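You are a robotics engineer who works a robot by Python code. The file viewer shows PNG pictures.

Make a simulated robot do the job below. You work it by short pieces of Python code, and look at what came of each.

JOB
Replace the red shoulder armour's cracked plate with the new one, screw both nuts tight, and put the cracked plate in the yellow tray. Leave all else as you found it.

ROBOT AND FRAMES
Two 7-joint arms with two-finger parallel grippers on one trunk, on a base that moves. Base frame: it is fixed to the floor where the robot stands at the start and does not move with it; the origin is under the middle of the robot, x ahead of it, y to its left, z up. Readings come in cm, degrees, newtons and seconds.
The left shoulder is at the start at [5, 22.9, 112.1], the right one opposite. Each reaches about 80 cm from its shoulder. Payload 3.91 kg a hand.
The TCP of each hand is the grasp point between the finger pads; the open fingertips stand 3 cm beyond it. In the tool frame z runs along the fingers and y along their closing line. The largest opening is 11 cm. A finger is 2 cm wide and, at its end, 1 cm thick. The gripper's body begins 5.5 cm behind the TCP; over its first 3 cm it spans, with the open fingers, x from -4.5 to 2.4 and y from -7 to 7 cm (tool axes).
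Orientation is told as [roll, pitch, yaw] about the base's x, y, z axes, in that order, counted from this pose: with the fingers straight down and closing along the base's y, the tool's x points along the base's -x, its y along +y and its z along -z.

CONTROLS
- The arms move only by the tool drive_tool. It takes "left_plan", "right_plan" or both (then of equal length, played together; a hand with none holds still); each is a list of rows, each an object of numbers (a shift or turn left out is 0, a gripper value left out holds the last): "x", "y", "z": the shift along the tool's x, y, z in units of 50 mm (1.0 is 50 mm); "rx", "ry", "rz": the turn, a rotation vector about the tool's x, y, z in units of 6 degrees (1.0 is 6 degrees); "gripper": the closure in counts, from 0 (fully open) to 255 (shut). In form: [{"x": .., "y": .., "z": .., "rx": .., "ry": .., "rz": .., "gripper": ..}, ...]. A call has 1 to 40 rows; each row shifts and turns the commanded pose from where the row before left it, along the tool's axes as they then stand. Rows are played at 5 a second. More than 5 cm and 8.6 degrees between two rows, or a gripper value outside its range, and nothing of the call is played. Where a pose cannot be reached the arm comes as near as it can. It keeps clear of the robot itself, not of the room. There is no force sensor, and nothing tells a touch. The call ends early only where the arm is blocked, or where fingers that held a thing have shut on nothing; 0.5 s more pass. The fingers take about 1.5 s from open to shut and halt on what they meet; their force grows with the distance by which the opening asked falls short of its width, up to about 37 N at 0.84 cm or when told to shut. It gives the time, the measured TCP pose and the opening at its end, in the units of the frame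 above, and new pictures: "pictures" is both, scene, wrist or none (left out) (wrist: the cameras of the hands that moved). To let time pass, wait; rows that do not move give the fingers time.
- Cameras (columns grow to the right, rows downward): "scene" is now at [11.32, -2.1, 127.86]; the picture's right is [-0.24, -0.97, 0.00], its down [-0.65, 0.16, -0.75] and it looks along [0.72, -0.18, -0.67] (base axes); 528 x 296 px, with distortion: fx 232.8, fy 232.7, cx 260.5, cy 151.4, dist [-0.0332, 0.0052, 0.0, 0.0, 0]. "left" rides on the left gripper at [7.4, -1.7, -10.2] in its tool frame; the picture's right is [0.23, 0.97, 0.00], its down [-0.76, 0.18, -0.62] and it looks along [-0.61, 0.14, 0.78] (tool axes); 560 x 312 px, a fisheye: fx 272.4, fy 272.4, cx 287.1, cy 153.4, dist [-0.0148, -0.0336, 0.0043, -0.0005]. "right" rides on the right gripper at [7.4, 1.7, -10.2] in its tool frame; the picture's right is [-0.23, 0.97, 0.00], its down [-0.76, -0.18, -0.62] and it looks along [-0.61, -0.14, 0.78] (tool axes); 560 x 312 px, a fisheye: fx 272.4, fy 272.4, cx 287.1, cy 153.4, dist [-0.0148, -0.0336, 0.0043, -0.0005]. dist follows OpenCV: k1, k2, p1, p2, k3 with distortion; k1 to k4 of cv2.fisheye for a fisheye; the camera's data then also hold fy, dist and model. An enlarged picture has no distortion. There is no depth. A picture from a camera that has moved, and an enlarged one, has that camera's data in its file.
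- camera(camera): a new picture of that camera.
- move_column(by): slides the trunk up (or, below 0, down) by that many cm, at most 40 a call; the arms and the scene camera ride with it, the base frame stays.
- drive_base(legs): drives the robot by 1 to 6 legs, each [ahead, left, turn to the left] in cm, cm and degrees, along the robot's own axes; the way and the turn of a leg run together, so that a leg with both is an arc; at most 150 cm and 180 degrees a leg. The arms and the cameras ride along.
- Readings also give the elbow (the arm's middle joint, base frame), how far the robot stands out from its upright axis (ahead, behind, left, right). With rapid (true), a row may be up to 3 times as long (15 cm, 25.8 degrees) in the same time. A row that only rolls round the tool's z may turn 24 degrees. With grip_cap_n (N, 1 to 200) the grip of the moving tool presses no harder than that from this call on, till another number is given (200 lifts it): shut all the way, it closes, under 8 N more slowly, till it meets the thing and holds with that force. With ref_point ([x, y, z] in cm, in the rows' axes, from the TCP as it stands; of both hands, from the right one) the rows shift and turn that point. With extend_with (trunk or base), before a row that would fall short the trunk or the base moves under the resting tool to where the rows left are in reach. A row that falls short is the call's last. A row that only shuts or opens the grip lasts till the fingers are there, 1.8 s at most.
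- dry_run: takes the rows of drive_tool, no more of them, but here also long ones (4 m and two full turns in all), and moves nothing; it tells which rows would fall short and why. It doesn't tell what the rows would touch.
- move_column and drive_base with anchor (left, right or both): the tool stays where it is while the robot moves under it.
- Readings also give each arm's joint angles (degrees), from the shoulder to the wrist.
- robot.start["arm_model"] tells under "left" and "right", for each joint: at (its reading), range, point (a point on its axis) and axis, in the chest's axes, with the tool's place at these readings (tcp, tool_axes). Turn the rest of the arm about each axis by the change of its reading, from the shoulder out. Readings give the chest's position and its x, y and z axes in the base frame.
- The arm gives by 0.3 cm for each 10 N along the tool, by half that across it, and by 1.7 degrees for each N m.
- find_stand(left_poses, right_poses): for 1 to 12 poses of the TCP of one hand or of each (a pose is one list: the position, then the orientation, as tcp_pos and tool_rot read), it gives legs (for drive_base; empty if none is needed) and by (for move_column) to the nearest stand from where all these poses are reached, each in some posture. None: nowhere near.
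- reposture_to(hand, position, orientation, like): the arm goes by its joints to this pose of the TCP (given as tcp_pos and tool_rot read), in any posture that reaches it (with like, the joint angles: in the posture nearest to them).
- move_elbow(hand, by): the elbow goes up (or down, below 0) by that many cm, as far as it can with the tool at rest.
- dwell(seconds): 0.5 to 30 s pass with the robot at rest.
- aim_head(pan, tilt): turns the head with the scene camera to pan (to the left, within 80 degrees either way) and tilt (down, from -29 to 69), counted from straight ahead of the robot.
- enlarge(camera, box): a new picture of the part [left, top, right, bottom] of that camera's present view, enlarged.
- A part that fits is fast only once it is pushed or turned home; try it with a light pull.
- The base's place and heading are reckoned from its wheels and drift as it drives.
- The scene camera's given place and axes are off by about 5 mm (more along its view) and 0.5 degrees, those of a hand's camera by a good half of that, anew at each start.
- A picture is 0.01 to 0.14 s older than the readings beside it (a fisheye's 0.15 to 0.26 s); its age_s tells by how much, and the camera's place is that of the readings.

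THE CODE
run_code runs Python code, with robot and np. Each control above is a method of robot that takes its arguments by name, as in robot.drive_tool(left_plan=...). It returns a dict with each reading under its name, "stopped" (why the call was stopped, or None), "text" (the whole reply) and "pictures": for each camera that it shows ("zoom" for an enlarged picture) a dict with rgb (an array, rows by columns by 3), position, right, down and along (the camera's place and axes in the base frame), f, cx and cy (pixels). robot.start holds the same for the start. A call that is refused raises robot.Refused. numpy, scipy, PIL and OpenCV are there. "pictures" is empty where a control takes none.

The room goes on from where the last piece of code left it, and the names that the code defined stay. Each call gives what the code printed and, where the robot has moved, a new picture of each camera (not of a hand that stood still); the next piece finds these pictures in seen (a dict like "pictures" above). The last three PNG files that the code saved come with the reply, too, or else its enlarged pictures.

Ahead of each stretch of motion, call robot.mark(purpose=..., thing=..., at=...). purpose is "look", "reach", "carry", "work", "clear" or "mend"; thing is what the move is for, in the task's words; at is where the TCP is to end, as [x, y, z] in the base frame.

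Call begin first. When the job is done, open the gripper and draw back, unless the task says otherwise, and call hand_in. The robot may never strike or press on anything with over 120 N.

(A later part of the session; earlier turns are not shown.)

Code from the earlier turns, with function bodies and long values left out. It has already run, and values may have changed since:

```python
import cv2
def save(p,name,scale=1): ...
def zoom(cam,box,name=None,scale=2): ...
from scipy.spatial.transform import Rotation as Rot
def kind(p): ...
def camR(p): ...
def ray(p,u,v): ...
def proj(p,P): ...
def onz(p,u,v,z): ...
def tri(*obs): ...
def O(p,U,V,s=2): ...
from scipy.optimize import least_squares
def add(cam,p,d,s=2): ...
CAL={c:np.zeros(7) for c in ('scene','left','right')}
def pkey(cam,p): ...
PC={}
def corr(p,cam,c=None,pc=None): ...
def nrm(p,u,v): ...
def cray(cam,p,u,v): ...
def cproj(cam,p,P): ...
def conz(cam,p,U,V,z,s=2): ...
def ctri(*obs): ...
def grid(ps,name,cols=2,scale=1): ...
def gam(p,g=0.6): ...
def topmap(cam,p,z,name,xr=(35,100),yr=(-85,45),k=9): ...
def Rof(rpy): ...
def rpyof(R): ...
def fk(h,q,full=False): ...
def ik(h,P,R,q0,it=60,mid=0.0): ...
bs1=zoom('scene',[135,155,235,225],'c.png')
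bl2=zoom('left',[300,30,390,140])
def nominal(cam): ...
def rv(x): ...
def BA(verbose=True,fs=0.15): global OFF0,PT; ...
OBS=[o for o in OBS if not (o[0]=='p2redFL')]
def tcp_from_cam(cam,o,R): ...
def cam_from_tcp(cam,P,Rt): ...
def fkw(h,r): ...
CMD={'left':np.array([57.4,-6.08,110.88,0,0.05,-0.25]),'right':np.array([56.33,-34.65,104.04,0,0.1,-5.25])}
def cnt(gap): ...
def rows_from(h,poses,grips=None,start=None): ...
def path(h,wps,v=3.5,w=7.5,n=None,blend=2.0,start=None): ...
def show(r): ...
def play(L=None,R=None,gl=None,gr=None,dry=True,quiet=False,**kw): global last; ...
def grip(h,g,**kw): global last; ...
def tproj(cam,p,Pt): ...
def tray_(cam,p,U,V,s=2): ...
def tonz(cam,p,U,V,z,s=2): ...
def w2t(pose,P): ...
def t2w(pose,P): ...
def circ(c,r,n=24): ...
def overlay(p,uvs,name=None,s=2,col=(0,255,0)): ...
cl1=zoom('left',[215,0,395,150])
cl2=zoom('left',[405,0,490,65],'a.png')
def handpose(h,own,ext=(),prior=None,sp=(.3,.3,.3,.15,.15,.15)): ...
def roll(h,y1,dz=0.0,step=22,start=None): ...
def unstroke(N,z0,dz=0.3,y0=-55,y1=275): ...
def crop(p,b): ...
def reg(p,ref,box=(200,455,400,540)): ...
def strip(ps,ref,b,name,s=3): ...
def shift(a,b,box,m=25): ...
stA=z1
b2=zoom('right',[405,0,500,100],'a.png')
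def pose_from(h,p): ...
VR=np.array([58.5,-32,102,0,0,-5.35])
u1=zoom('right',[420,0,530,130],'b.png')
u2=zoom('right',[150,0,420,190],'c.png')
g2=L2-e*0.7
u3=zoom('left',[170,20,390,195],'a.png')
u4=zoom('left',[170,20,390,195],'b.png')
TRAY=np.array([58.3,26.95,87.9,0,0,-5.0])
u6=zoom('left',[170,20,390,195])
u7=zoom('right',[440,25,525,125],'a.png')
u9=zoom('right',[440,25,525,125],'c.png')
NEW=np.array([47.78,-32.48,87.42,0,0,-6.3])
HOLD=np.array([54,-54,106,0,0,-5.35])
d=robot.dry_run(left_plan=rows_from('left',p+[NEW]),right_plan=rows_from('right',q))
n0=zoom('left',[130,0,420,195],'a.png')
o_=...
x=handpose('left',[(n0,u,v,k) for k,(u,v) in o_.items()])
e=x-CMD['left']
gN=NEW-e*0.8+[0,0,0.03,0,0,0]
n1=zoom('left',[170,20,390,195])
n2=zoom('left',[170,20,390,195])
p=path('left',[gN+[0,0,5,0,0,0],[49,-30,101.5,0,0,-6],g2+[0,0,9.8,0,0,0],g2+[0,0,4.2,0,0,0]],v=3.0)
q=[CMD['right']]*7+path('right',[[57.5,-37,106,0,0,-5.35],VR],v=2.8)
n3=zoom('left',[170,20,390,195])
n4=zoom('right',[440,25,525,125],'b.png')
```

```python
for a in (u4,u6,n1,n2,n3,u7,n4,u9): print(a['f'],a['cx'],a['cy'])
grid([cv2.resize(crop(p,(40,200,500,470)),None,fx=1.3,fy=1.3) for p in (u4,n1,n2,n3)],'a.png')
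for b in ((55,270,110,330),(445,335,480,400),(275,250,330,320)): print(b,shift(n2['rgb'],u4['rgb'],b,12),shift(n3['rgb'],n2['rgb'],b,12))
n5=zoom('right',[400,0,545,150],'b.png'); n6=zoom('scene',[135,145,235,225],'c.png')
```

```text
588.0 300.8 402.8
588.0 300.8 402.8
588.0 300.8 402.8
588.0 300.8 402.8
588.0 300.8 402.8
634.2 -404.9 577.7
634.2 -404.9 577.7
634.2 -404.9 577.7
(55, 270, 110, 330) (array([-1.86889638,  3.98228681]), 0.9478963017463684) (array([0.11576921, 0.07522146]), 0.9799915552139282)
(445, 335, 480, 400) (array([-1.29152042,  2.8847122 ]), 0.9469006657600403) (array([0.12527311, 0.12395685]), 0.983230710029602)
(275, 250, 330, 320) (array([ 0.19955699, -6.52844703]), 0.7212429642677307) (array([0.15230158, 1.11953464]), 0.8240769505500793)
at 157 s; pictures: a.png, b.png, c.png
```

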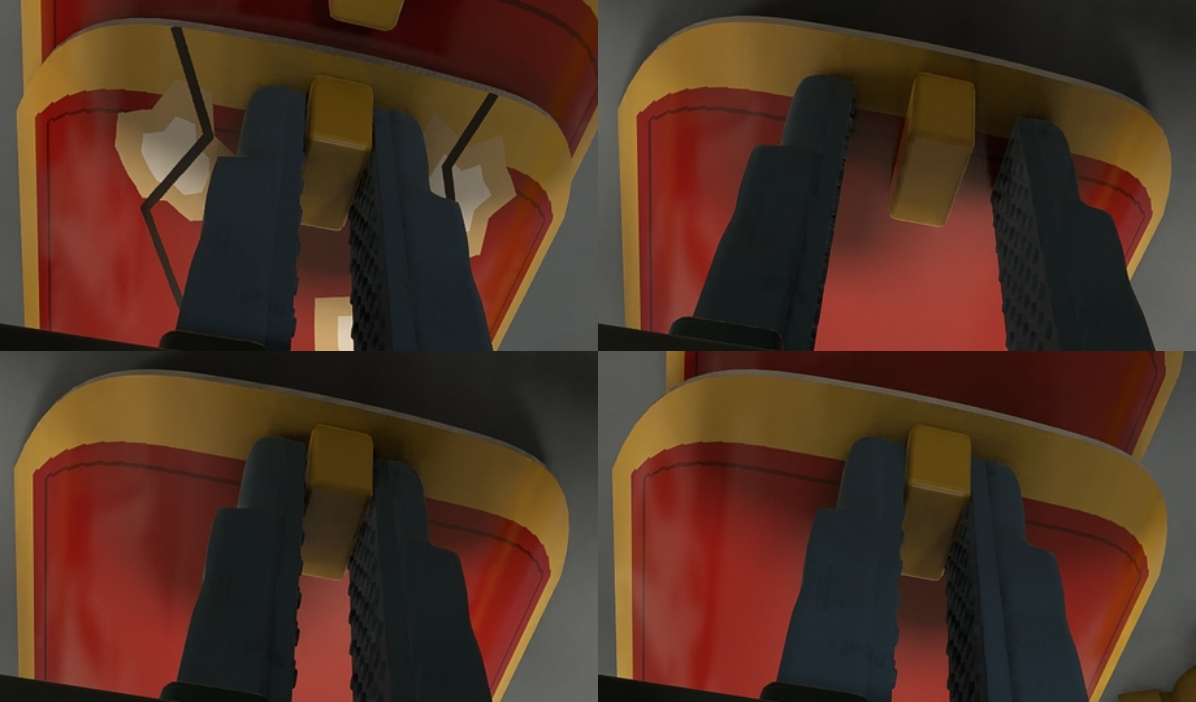

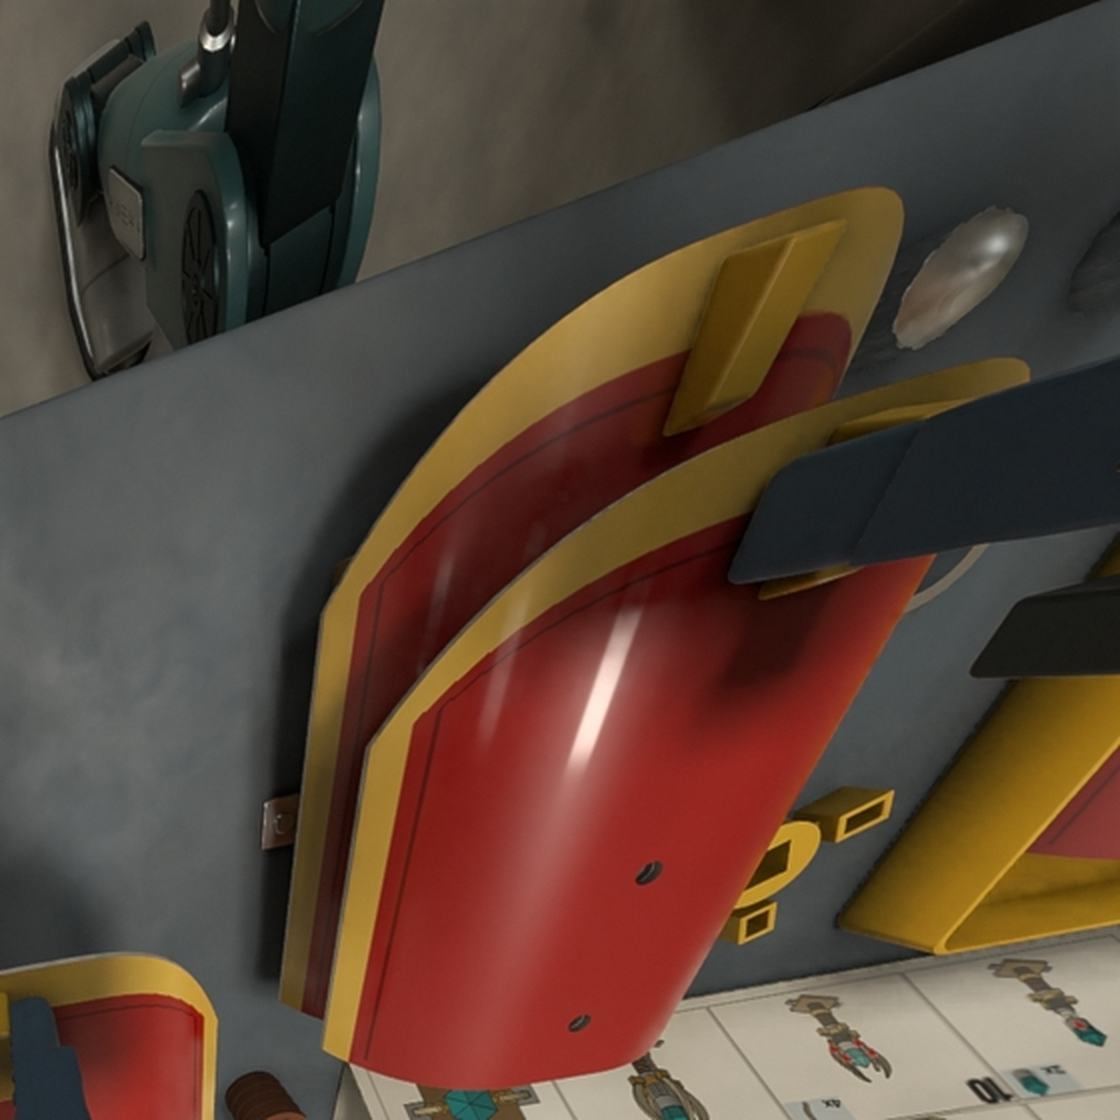

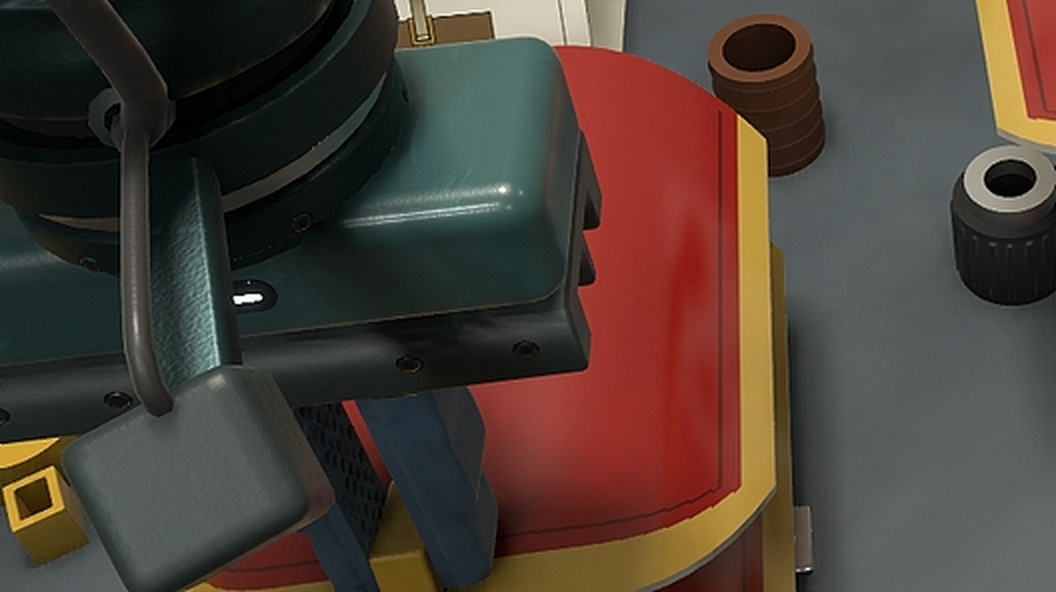

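```python
add('right',u9,{'stA':(669,540),'stB':(515,878),'sqFR':(983,529),'sqFL':(1099,473),'sqBL':(1090,548),'sqBR':(976,603),'xF_tl':(1106,316),'xR_tb':(765,697),'hex':(331,1108),'xB_br':(976,726),'xB_fl':(1066,622)})
add('left',stA,{'hex':(986,880)}); add('left',cl1,{'hex':(1031,1051)})
add('right',b2,{'xB_br':(415,958),'xB_fl':(476,832)}); add('left',cl2,{'xB_br':(569,837),'xB_fl':(596,676)}); add('left',bl2,{'xB_br':(413,1088),'xB_fl':(487,1003)})
add('right',u2,{'brkR1':(1021,277),'brkR2':(1015,356),'nh1':(506,360),'nh2':(550,545),'brk1':(213,430),'brk2':(243,497),'nredFR':(231,180),'nBL':(765,510),'brown':(1047,829)})
add('right',u1,{'brkR1':(228,839),'brkR2':(222,887),'stA':(586,904),'stB':(518,1051),'p1redFR':(324,627),'sqFR':(722,898),'sqFL':(772,876),'sqBL':(767,910),'sqBR':(718,931),'xL_tf':(879,826)})
add('scene',bs1,{'brkR1':(854,563),'brkR2':(850,490)}); add('left',n0,{'brkR1':(967,884),'brkR2':(942,927)})
add('right',n4,{'sqFL':(1116,460),'sqBL':(1106,536),'xB_br':(991,716),'xB_fl':(1082,612),'hex':(343,1099)})
add('right',n5,{'p1redFR':(360,598),'brkR1':(266,800),'brkR2':(261,850),'xL_tf':(895,789)})
add('scene',n6,{'brown':(759,47),'blk':(1011,178),'brkR1':(814,569),'brkR2':(811,506)})
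add('left',n3,{'p1redFR':(217,263),'p1redFL':(953,431),'sqFR':(1021,951),'sqFL':(1083,944),'sqBL':(1078,986),'sqBR':(1016,993),'xF_tl':(1081,848),'xR_tb':(894,1007),'l1tfl':(716,176),'l1tfr':(631,153)})
n7=zoom('right',[150,0,440,190],'a.png'); n8=zoom('scene',[75,190,235,280],'b.png'); n9=zoom('left',[20,30,130,110],'c.png')
```

```text
at 157 s; pictures: a.png, b.png, c.png
```

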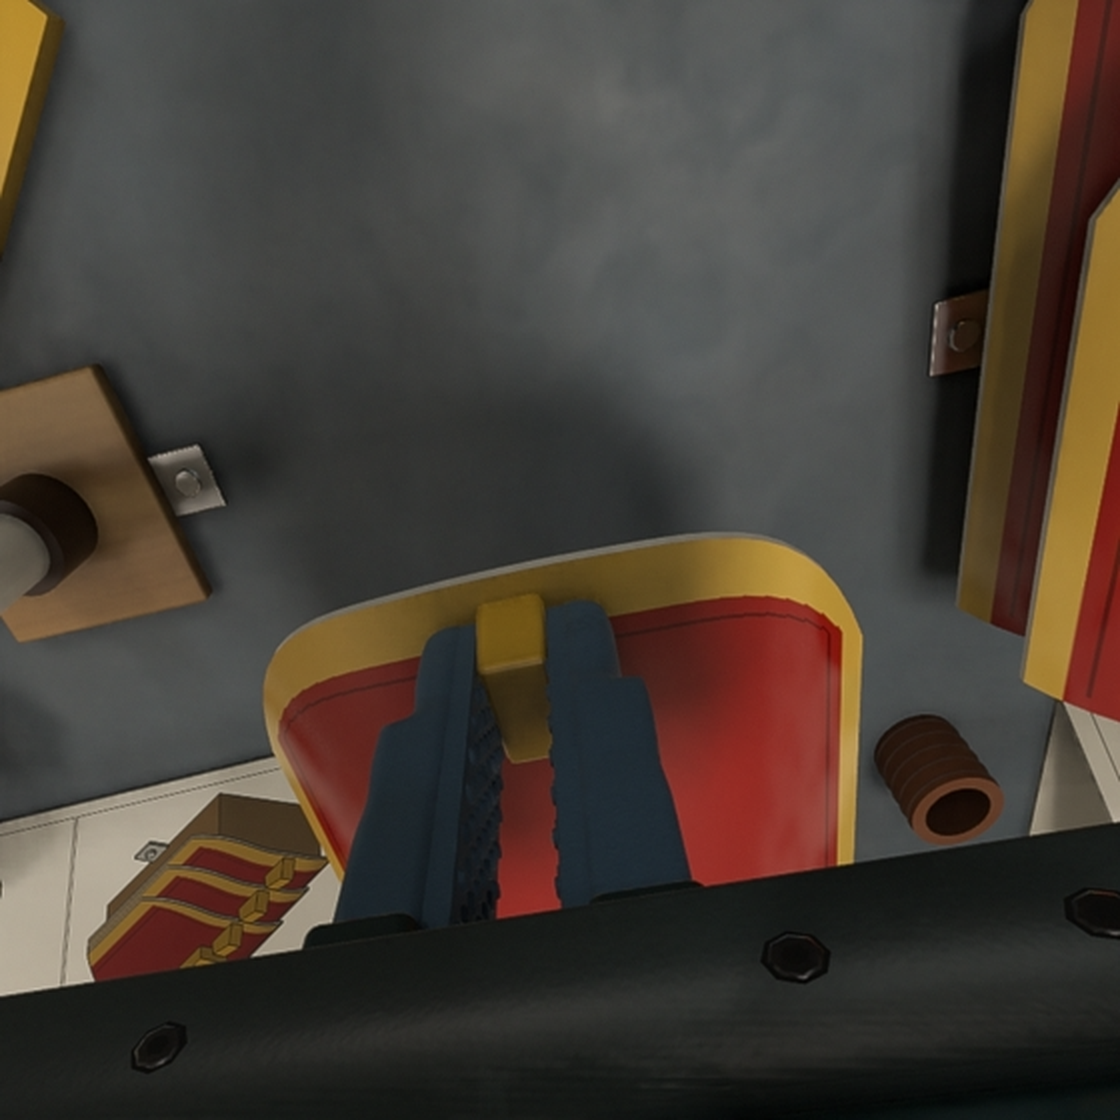

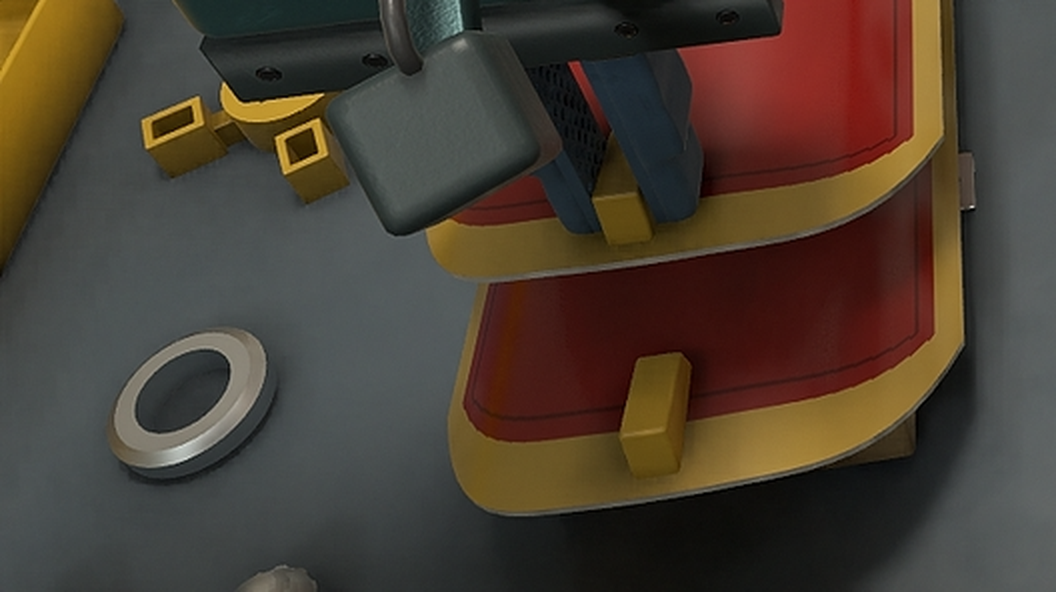

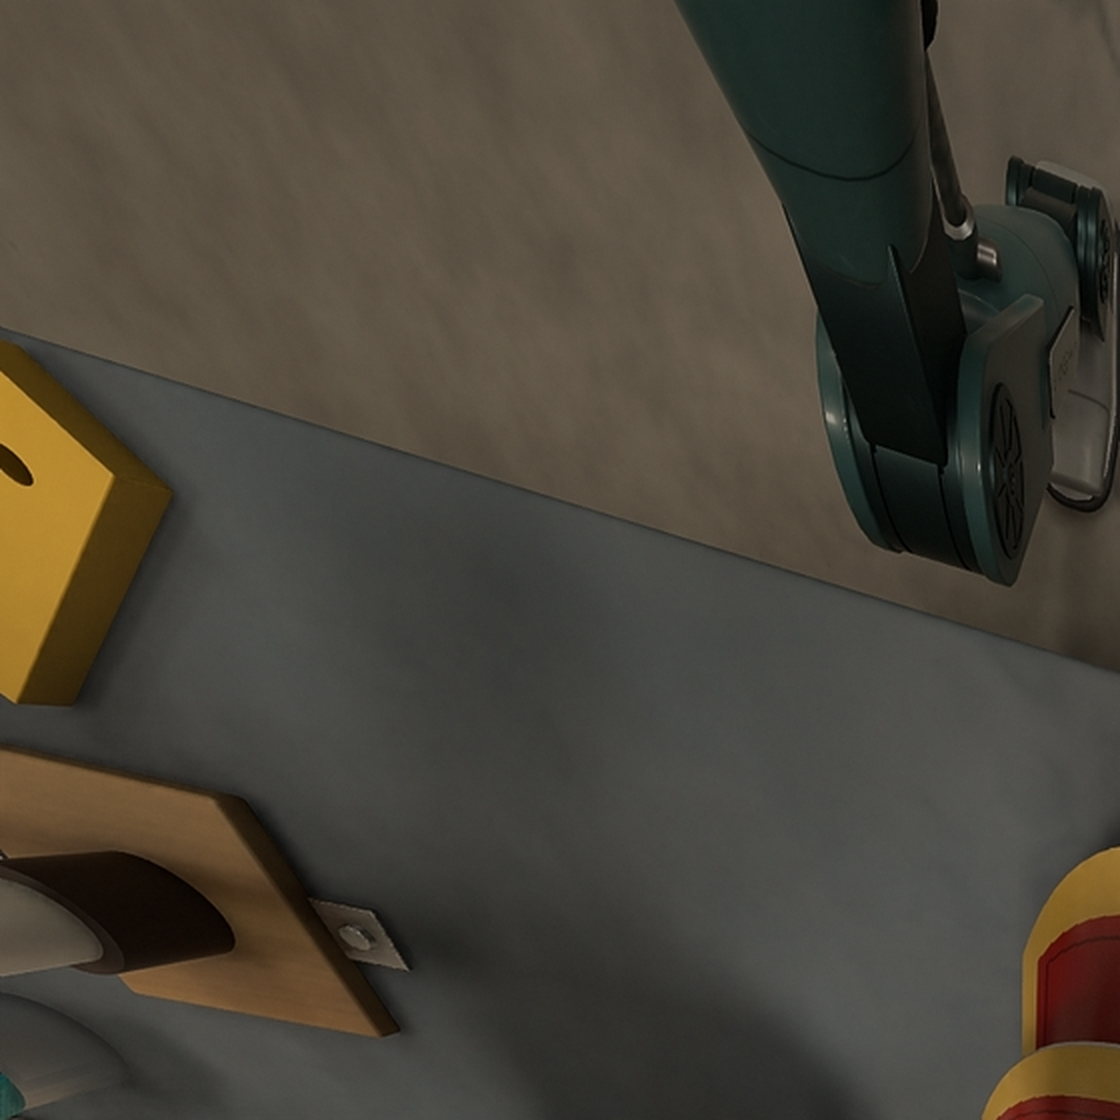

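```python
import time,io,contextlib
add('right',n7,{'brkR1':(933,304),'brkR2':(929,377),'brk1':(199,444),'brk2':(226,505),'brown':(956,811)})
add('scene',n8,{'ring':(182,392),'xL_bf':(170,178),'xL_tf':(145,151),'xF_bl':(305,203),'xF_tl':(284,177),'p1redFR':(933,333),'l1tfl':(621,435),'l1tfr':(665,430),'baseFR':(914,454)})
add('left',n9,{'brk1':(374,909),'brk2':(409,970)})
def BAq(names):
    t=time.time(); s=io.StringIO()
    with contextlib.redirect_stdout(s): BA(verbose=names)
    L=s.getvalue().splitlines(); print('\n'.join(L[:3]+L[-len(names)-6:]),time.time()-t)
BAq(['stA','stB','nh1','nh2','nredFL','nredFR','nredBL','nredBR','nBL','nFL','brkR1','hex'])
def frame(a,b):
    x=(b-a); x[2]=0; x/=np.linalg.norm(x); return a,np.c_[x,np.cross([0,0,1],x),[0,0,1]]
o,Rm=frame(PT['nh1'],PT['nh2']); 
MN={k[1:]:(PT[k]-o)@Rm for k in ('nh1','nh2','nredFL','nredFR','nredBL','nredBR','nBL','nFL','ntfl','ntfr')}
for k,v in MN.items(): print(k,v.round(2))
```

```text
scene [-0.8  -0.13  1.44 -0.15 -0.21  0.07  0.03] sd [0.09 0.11 0.15 0.12 0.1  0.09 0.13]
left [ 0.15  0.13 -0.35 -0.04  0.18  0.23  0.05] sd [0.03 0.04 0.12 0.1  0.08 0.07 0.12]
right [-0.07  0.24  0.2   0.08  0.03 -0.36  0.  ] sd [0.03 0.05 0.11 0.1  0.08 0.07 0.12]
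right [ 51.33 -29.64 112.1 ] [-0.07  0.08 -0.03 -0.01 -0.04 -0.04]
left [ 39.9  -33.39 100.43] [ 0.15  0.03  0.21  0.08 -0.14 -0.05]
right [ 51.61 -29.6  112.05] [-0.22 -0.12  0.14 -0.06  0.03  0.04]
scene [ 28.69 -19.69 127.88] [ 0.08 -0.03 -0.02  0.08  0.07 -0.01]
left [ 46.55 -10.52 106.11] [ 0.15 -0.09 -0.09 -0.02 -0.03 -0.  ]
nh1 [ 56.11 -33.34  84.11] sd [0.07 0.06 0.13] [0.03 0.01 0.02 0.01 0.01 0.04 0.01 0.02 0.04]
nh2 [ 61.67 -33.93  84.11] sd [0.08 0.06 0.13] [0.05 0.02 0.   0.02 0.02 0.   0.03 0.05]
nBL [ 64.17 -26.67  80.05] sd [0.08 0.05 0.14] [0.02 0.02 0.06 0.01 0.06 0.02 0.03 0.02 0.02 0.03 0.11]
nFL [ 51.74 -25.31  80.1 ] sd [0.07 0.05 0.14] [0.03 0.05 0.01 0.05 0.03 0.04 0.03]
nredFL [ 51.21 -26.04  81.07] sd [0.07 0.05 0.13] [0.01 0.02 0.01 0.02 0.01 0.03 0.04]
nredBL [ 64.42 -27.48  81.04] sd [0.08 0.05 0.13] [0.01 0.03 0.01 0.02 0.04 0.02 0.03 0.04 0.02 0.01]
nredFR [ 49.71 -39.59  80.65] sd [0.08 0.07 0.15] [0.05 0.07 0.06 0.06]
nredBR [ 62.76 -40.78  81.5 ] sd [0.12 0.09 0.2 ] [0.01 0.01]
stA [ 62.6  -10.35  91.49] sd [0.07 0.04 0.12] [0.01 0.01 0.02 0.01 0.01 0.01 0.02 0.02]
stB [ 68.2  -10.86  91.46] sd [0.08 0.04 0.12] [0.03 0.02 0.01 0.01 0.01 0.04]
hex [80.3  -6.86 84.19] sd [0.1  0.06 0.14] [0.02 0.01 0.02 0.02]
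brkR1 [ 59.52 -17.81  80.09] sd [0.08 0.05 0.14] [0.04 0.08 0.03 0.06 0.11 0.03 0.04]
rms 0.034 off [-0.01  0.01  0.01  0.22 -0.09 -0.19] 1.5634498596191406
h1 [0. 0. 0.]
h2 [ 5.59 -0.   -0.  ]
redFL [-5.64  6.74 -3.04]
redFR [-5.71 -6.89 -3.46]
redBL [ 7.65  6.7  -3.07]
redBR [ 7.39 -6.7  -2.61]
BL [ 7.31  7.48 -4.06]
FL [-5.2   7.53 -4.01]
tfl [-9.36  0.58  1.76]
tfr [-9.36 -0.5   1.72]
at 157 s; pictures: none, as the robot has not moved
```

```python
M2={'h1':[0,0,0],'h2':[5.6,0,0]}
for s,sy in (('L',1),('R',-1)):
    M2.update({'redF'+s:[-5.64,6.72*sy,-3.04],'redB'+s:[7.65,6.71*sy,-3.05],'F'+s:[-5.2,7.5*sy,-4.03],'B'+s:[7.31,7.5*sy,-4.03]})
def fitobj(M,obs,x0):
    rs=[(cray(c,*O(p,U,V)),np.array(M[k],float)) for c,p,d in obs for k,(U,V) in d.items()]
    T=lambda x,P:Rot.from_euler('xyz',x[3:],degrees=True).apply(P)+x[:3]
    f=lambda x:np.concatenate([np.cross(T(x,P)-o,d) for (o,d),P in rs]+[(x-x0)*[.002,.002,.002,.001,.001,.001]])
    s=least_squares(f,np.array(x0,float),loss='soft_l1',f_scale=.05); x=s.x
    print('obj',x.round(2),'res',np.linalg.norm(s.fun[:-6].reshape(-1,3),axis=1).round(2))
    print(' h1-stA',(T(x,M['h1'])-PT['stA']).round(2),' h2-stB',(T(x,M['h2'])-PT['stB']).round(2)); return x
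xo=fitobj(M2,[('right',n4,{'h1':(774,543),'h2':(606,905),'redFR':(204,184),'FR':(100,240),'redBR':(48,1000)}),('right',n7,{'BR':(1026,683)}),('scene',n6,{'redBR':(737,113),'BR':(767,141),'redFR':(741,490),'FR':(775,487)}),('left',n3,{'redFR':(131,590),'FR':(102,583),'redFL':(928,741)})],[62.6,-10.3,93,0,0,-5])
u7b=dict(u9); u7b['rgb']=u7['rgb']
add('left',u6,{'p1redFR':(216,262),'p1redFL':(957,432),'sqFR':(1025,954),'sqFL':(1087,946),'xR_tb':(898,1009),'l1tfl':(718,176),'l1tfr':(632,153)})
xc=fitobj(M2,[('right',u7b,{'h1':(723,553),'h2':(555,900),'redFR':(179,193),'FR':(77,246),'redBR':(20,985)}),('left',n3,{'redFR':(135,581),'FR':(106,573),'redFL':(928,735)})],[62.6,-10.3,93,0,0,-5])
OBS=[o for o in OBS if o[2] is not u6]
xh=pose_from('left',n3)
```

```text
obj [ 62.52 -10.42  92.89  -0.15  -2.27  -5.41] res [0.04 0.01 0.01 0.04 0.03 0.1  0.04 0.08 0.14 0.02 0.02 0.09 0.08]
 h1-stA [-0.08 -0.07  1.39]  h2-stB [-0.11 -0.09  1.65]
obj [ 62.57 -10.44  92.45   0.42   0.77  -4.95] res [0.03 0.01 0.07 0.01 0.02 0.01 0.12 0.03]
 h1-stA [-0.03 -0.09  0.95]  h2-stB [-0.05 -0.06  0.92]
left [54.2  -9.61 95.8  -0.14  0.13 -5.25] minus cmd [-0.06  0.04 -0.11 -0.14  0.13  0.14]
at 157 s; pictures: none, as the robot has not moved
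```

```python
def retarget(h,xo,xt,base=None):
    c=CMD[h] if base is None else base
    D=Rot.from_euler('xyz',xt[3:],degrees=True)*Rot.from_euler('xyz',xo[3:],degrees=True).inv()
    return np.r_[D.apply(c[:3]-xo[:3])+xt[:3],rpyof(D.as_matrix()@Rof(c[3:]))]
tg=retarget('left',xo,np.array([62.59,-10.37,92.3,0,0.25,-5.22])); print(tg)
play(L=path('left',[tg],v=0.4,w=1.5,blend=1))
m3=zoom('left',[170,20,390,195],'a.png'); m4=zoom('right',[440,25,525,125],'b.png'); m6=zoom('scene',[135,145,235,225],'c.png')
```

```text
[54.46970237 -9.64887103 95.68401939  0.15025729  2.52333207 -5.19415054]
left cmd [54.47 -9.65 95.68  0.15  2.52 -5.19] read [54.58, -9.6, 95.65] [0.1, 2.2, -5.4] gap 1.09 q [89.8, 31.7, -85.0, 115.1, -85.9, 95.1, -101.5]
right cmd [ 58.5  -32.   102.     0.     0.    -5.35] read [58.62, -31.97, 101.9] [-0.1, 0.3, -5.3] gap 1.07 q [107.8, 40.5, -95.1, 109.7, -74.8, 91.7, -106.0]
t 158.2 chest [17.45, -17.51, 112.05] stopped None
at 158 s; pictures: scene, a.png, b.png, c.png
```

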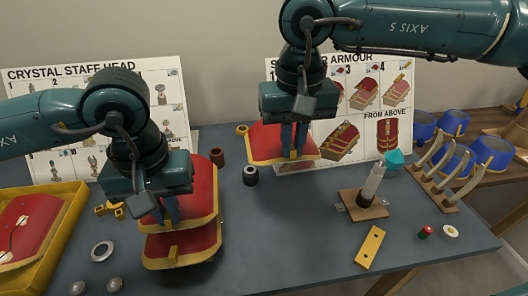

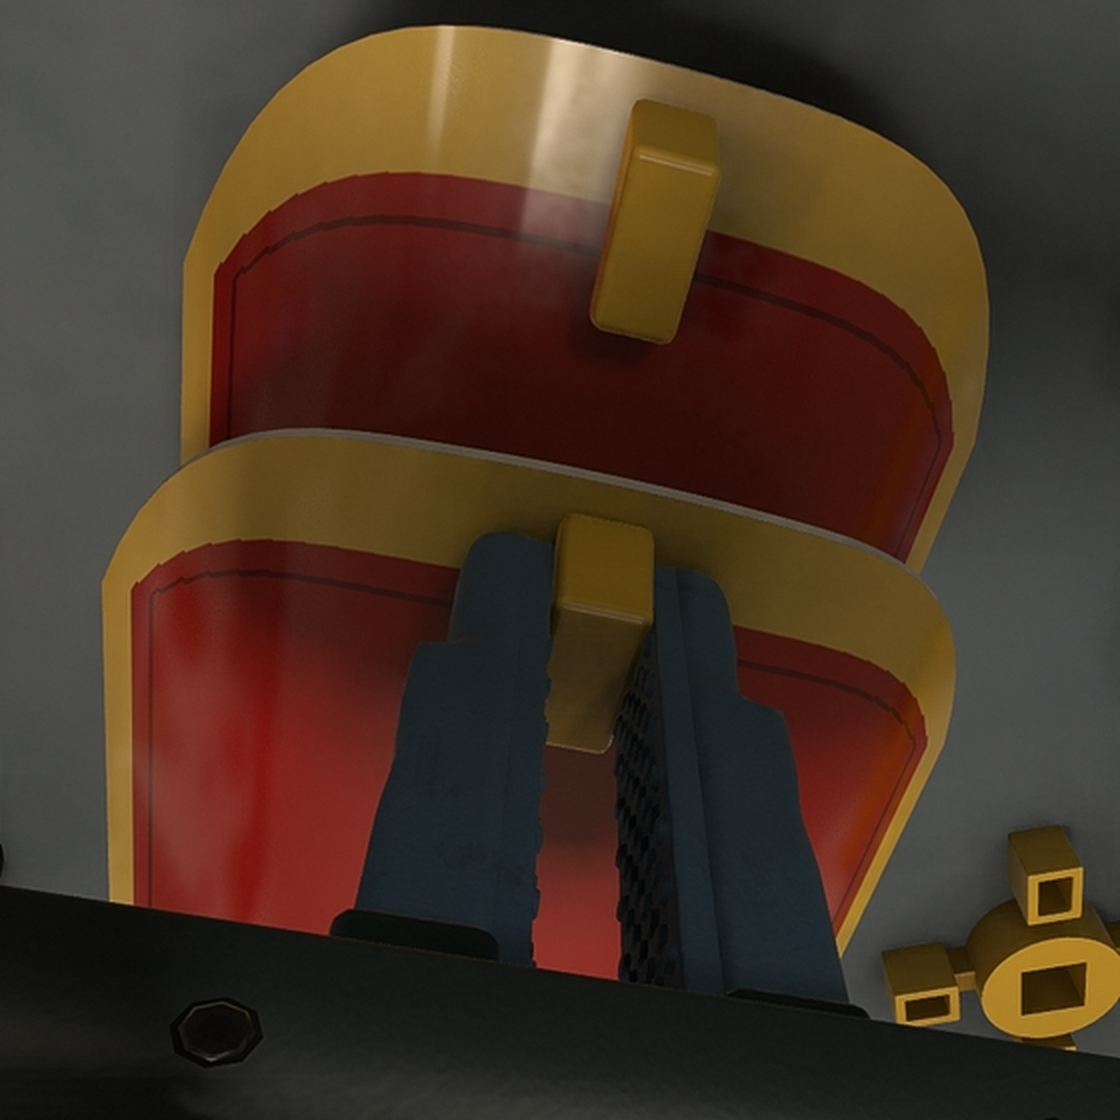

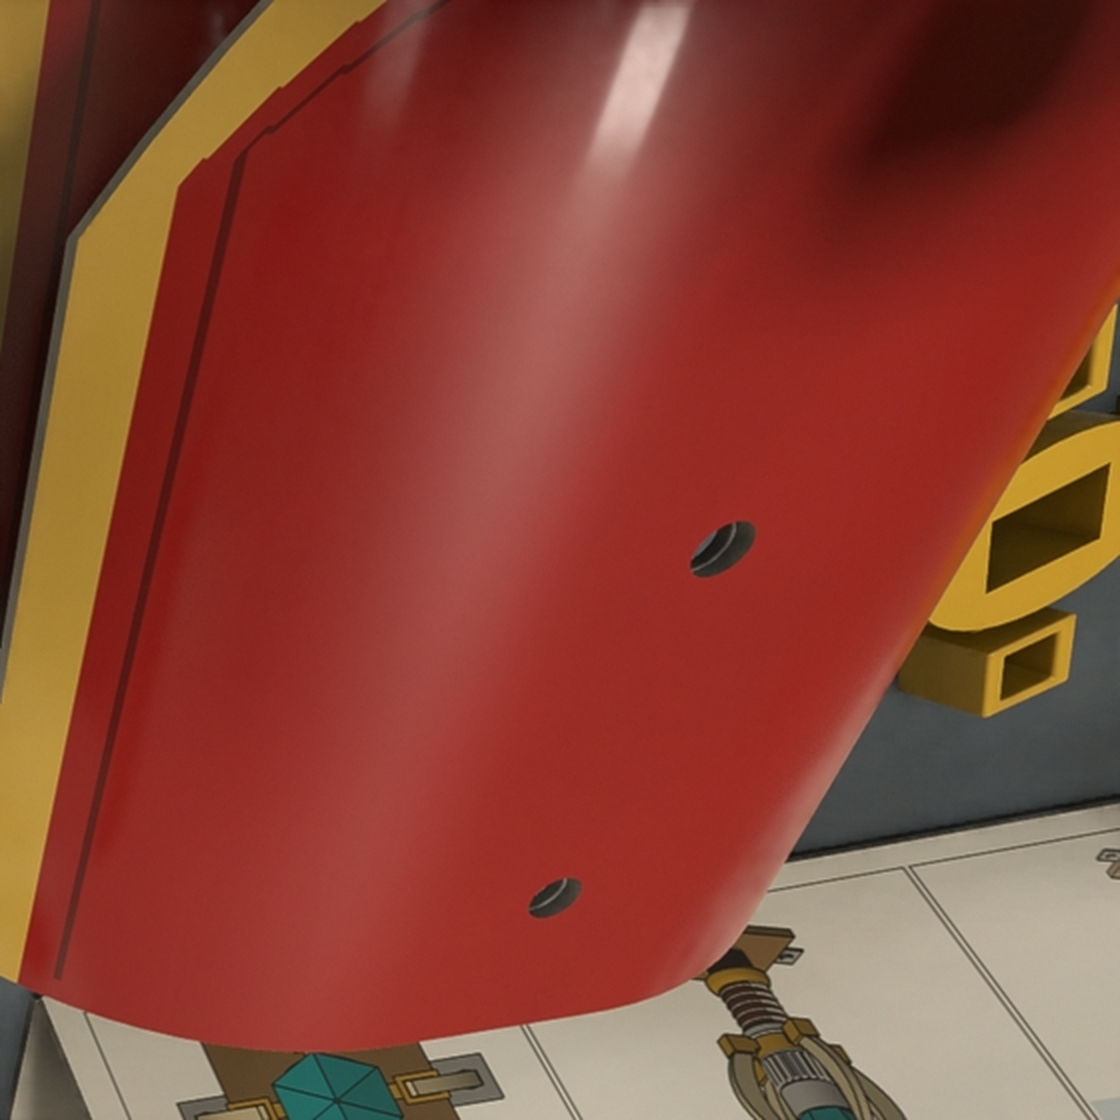

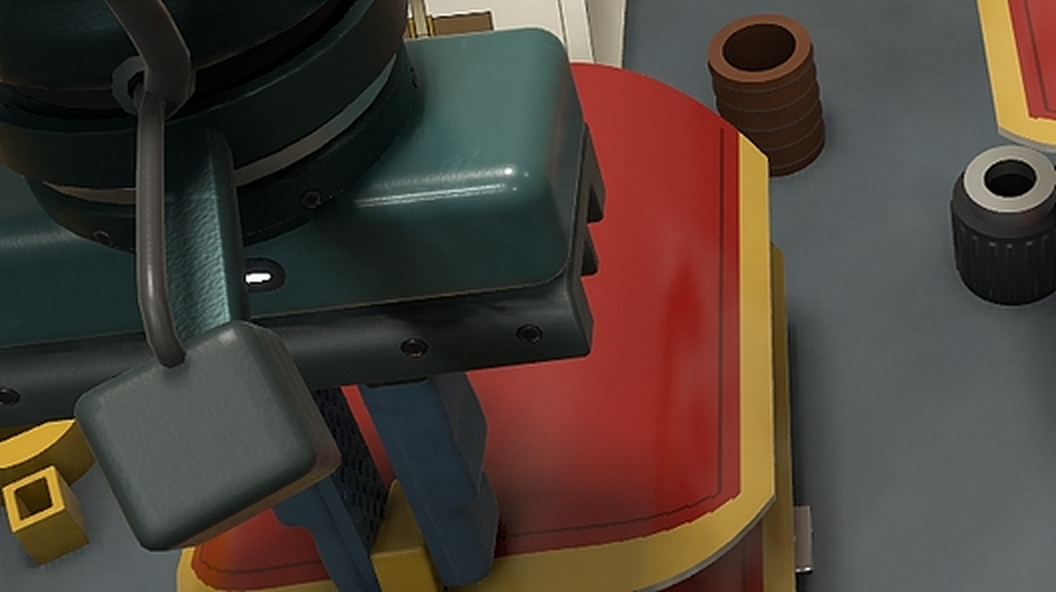

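```python
def camfix(cam,obs,prev=None,sp=.05,sr=.08):
    p=obs[0][0]
    if prev is None: x0=np.zeros(6)
    else:
        o1,R1,_=corr(prev,cam); o0,R0,_=corr(p,cam,pc=np.zeros(6)); x0=np.r_[o1-o0,np.degrees(Rot.from_matrix(R1@R0.T).as_rotvec())]
    ds=[(np.r_[nrm(*O(q,U,V))/(1+CAL[cam][6]/100),1],PT[k]) for q,d in obs for k,(U,V) in d.items()]
    def f(x):
        o,R,_=corr(p,cam,pc=x); return np.concatenate([np.cross(P-o,R@d/np.linalg.norm(d))/.03 for d,P in ds]+[(x-x0)/([sp]*3+[sr]*3)])
    s=least_squares(f,x0,loss='soft_l1',f_scale=2); PC[pkey(cam,p)]=s.x; print(cam,'fix',(s.x-x0).round(2),(np.linalg.norm(s.fun[:-6].reshape(-1,3),axis=1)*.03).round(2))
camfix('right',[(m4,{'sqFR':(993,518),'sqFL':(1109,462),'sqBL':(1100,538),'sqBR':(986,592),'xB_br':(985,717),'xB_fl':(1076,614),'hex':(336,1101)})],n4)
camfix('scene',[(m6,{'brown':(759,47),'blk':(1011,178),'brkR1':(814,569),'brkR2':(811,506)})],n6,.01,.01)
camfix('left',[(m3,{'p1redFR':(215,273),'p1redFL':(953,442),'sqFR':(1025,972),'sqFL':(1087,964),'sqBL':(1084,1008),'sqBR':(1021,1015),'xF_tl':(1082,867),'xR_tb':(896,1027),'l1tfl':(719,173),'l1tfr':(634,150)})],None,.12,.12)
xo=fitobj(M2,[('right',m4,{'h1':(723,549),'h2':(555,897),'redFR':(178,187),'FR':(77,241),'redBR':(19,982)}),('scene',m6,{'redBR':(738,131),'BR':(768,158),'redFR':(740,493),'FR':(774,492)}),('left',m3,{'redFR':(131,590),'FR':(102,583),'redFL':(928,741)})],[62.6,-10.3,92.3,0,0,-5])
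```

```text
right fix [ 0.01  0.05 -0.01  0.04 -0.01  0.04] [0.04 0.01 0.01 0.02 0.   0.04 0.04]
scene fix [ 0.  0. -0.  0. -0.  0.] [0.05 0.   0.02 0.05]
left fix [-0.02 -0.23 -0.1  -0.13 -0.07  0.02] [0.02 0.02 0.09 0.04 0.04 0.02 0.03 0.08 0.02 0.03]
obj [ 62.69 -10.45  92.35   0.23   0.04  -5.22] res [0.03 0.05 0.09 0.03 0.08 0.03 0.02 0.1  0.1  0.05 0.07 0.06]
 h1-stA [ 0.09 -0.11  0.86]  h2-stB [ 0.07 -0.1   0.89]
at 158 s; pictures: none, as the robot has not moved
```

```python
c=CMD['left'].copy()
p=[c+[-.06,.07,-.1,0,0,0]]; p+=path('left',[c+[-.06,.07,-1.3,0,0,0]],v=0.35,blend=1,start=p[-1])
play(L=p)
m3b=zoom('left',[170,20,390,195],'a.png'); m4b=zoom('right',[440,25,525,125],'b.png')
for b in ((55,270,110,330),(445,335,480,400)): print(b,shift(m3b['rgb'],m3['rgb'],b,12))
```

```text
left cmd [54.41 -9.58 94.38  0.15  2.52 -5.19] read [54.46, -9.57, 94.26] [0.1, 2.2, -5.4] gap 1.09 q [88.4, 31.9, -86.1, 115.6, -87.9, 93.9, -101.4]
right cmd [ 58.5  -32.   102.     0.     0.    -5.35] read [58.62, -31.98, 101.89] [-0.1, 0.3, -5.3] gap 1.07 q [107.8, 40.5, -95.1, 109.7, -74.8, 91.7, -106.0]
t 159.8 chest [17.45, -17.51, 112.05] stopped None
(55, 270, 110, 330) (array([0.02633292, 0.0204905 ]), 0.9914832711219788)
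(445, 335, 480, 400) (array([0.0197059 , 0.04384329]), 0.9968235492706299)
at 160 s; pictures: scene, left, a.png, b.png
```

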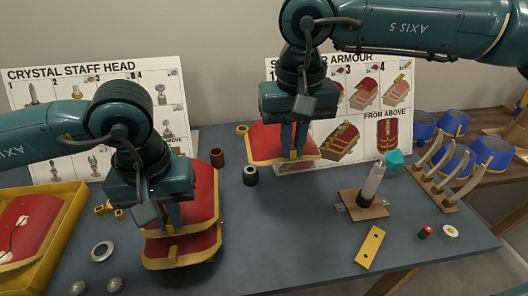

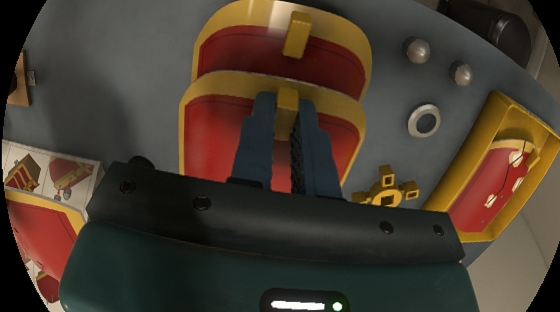

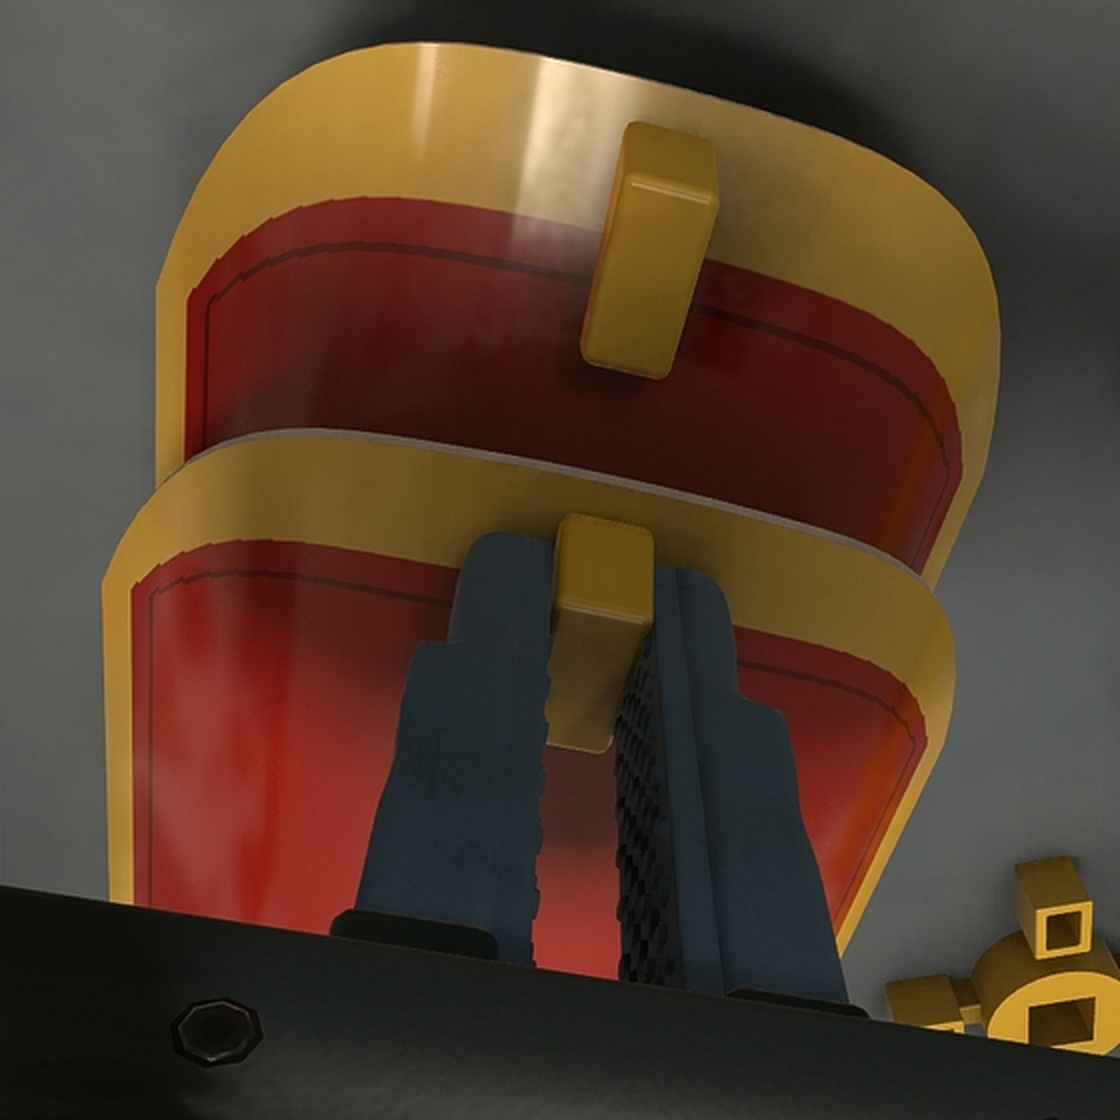

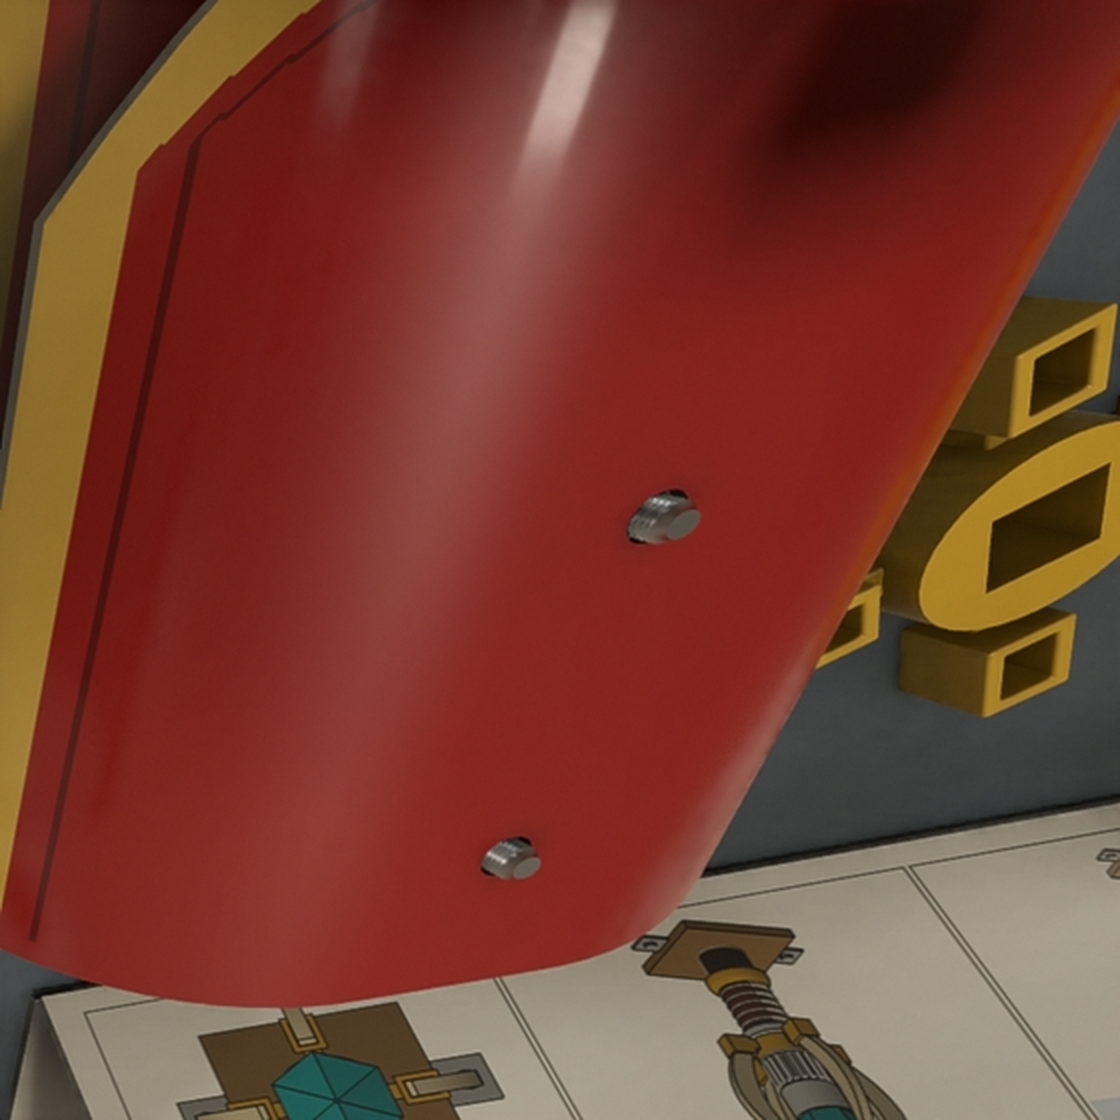

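```python
c=CMD['left'].copy(); c[2]=91.72
play(L=path('left',[c],v=0.7,blend=2))
m3c=zoom('left',[170,20,390,195],'a.png'); m4c=zoom('right',[440,25,525,125],'b.png')
for b in ((55,270,110,330),(445,335,480,400)): print(b,shift(m3c['rgb'],m3['rgb'],b,12))
```

```text
left cmd [54.41 -9.58 91.72  0.15  2.52 -5.19] read [54.26, -9.46, 91.69] [0.1, 2.1, -5.5] gap 1.09 q [85.8, 31.9, -88.1, 115.7, -91.3, 91.8, -101.5]
right cmd [ 58.5  -32.   102.     0.     0.    -5.35] read [58.61, -31.97, 101.9] [-0.1, 0.3, -5.3] gap 1.07 q [107.8, 40.5, -95.1, 109.7, -74.8, 91.7, -106.0]
t 161.3 chest [17.39, -17.54, 112.1] stopped None
(55, 270, 110, 330) (array([0.00555737, 0.00912909]), 0.9561377763748169)
(445, 335, 480, 400) (array([0.04842399, 0.10631628]), 0.9906286597251892)
at 161 s; pictures: scene, left, a.png, b.png
```

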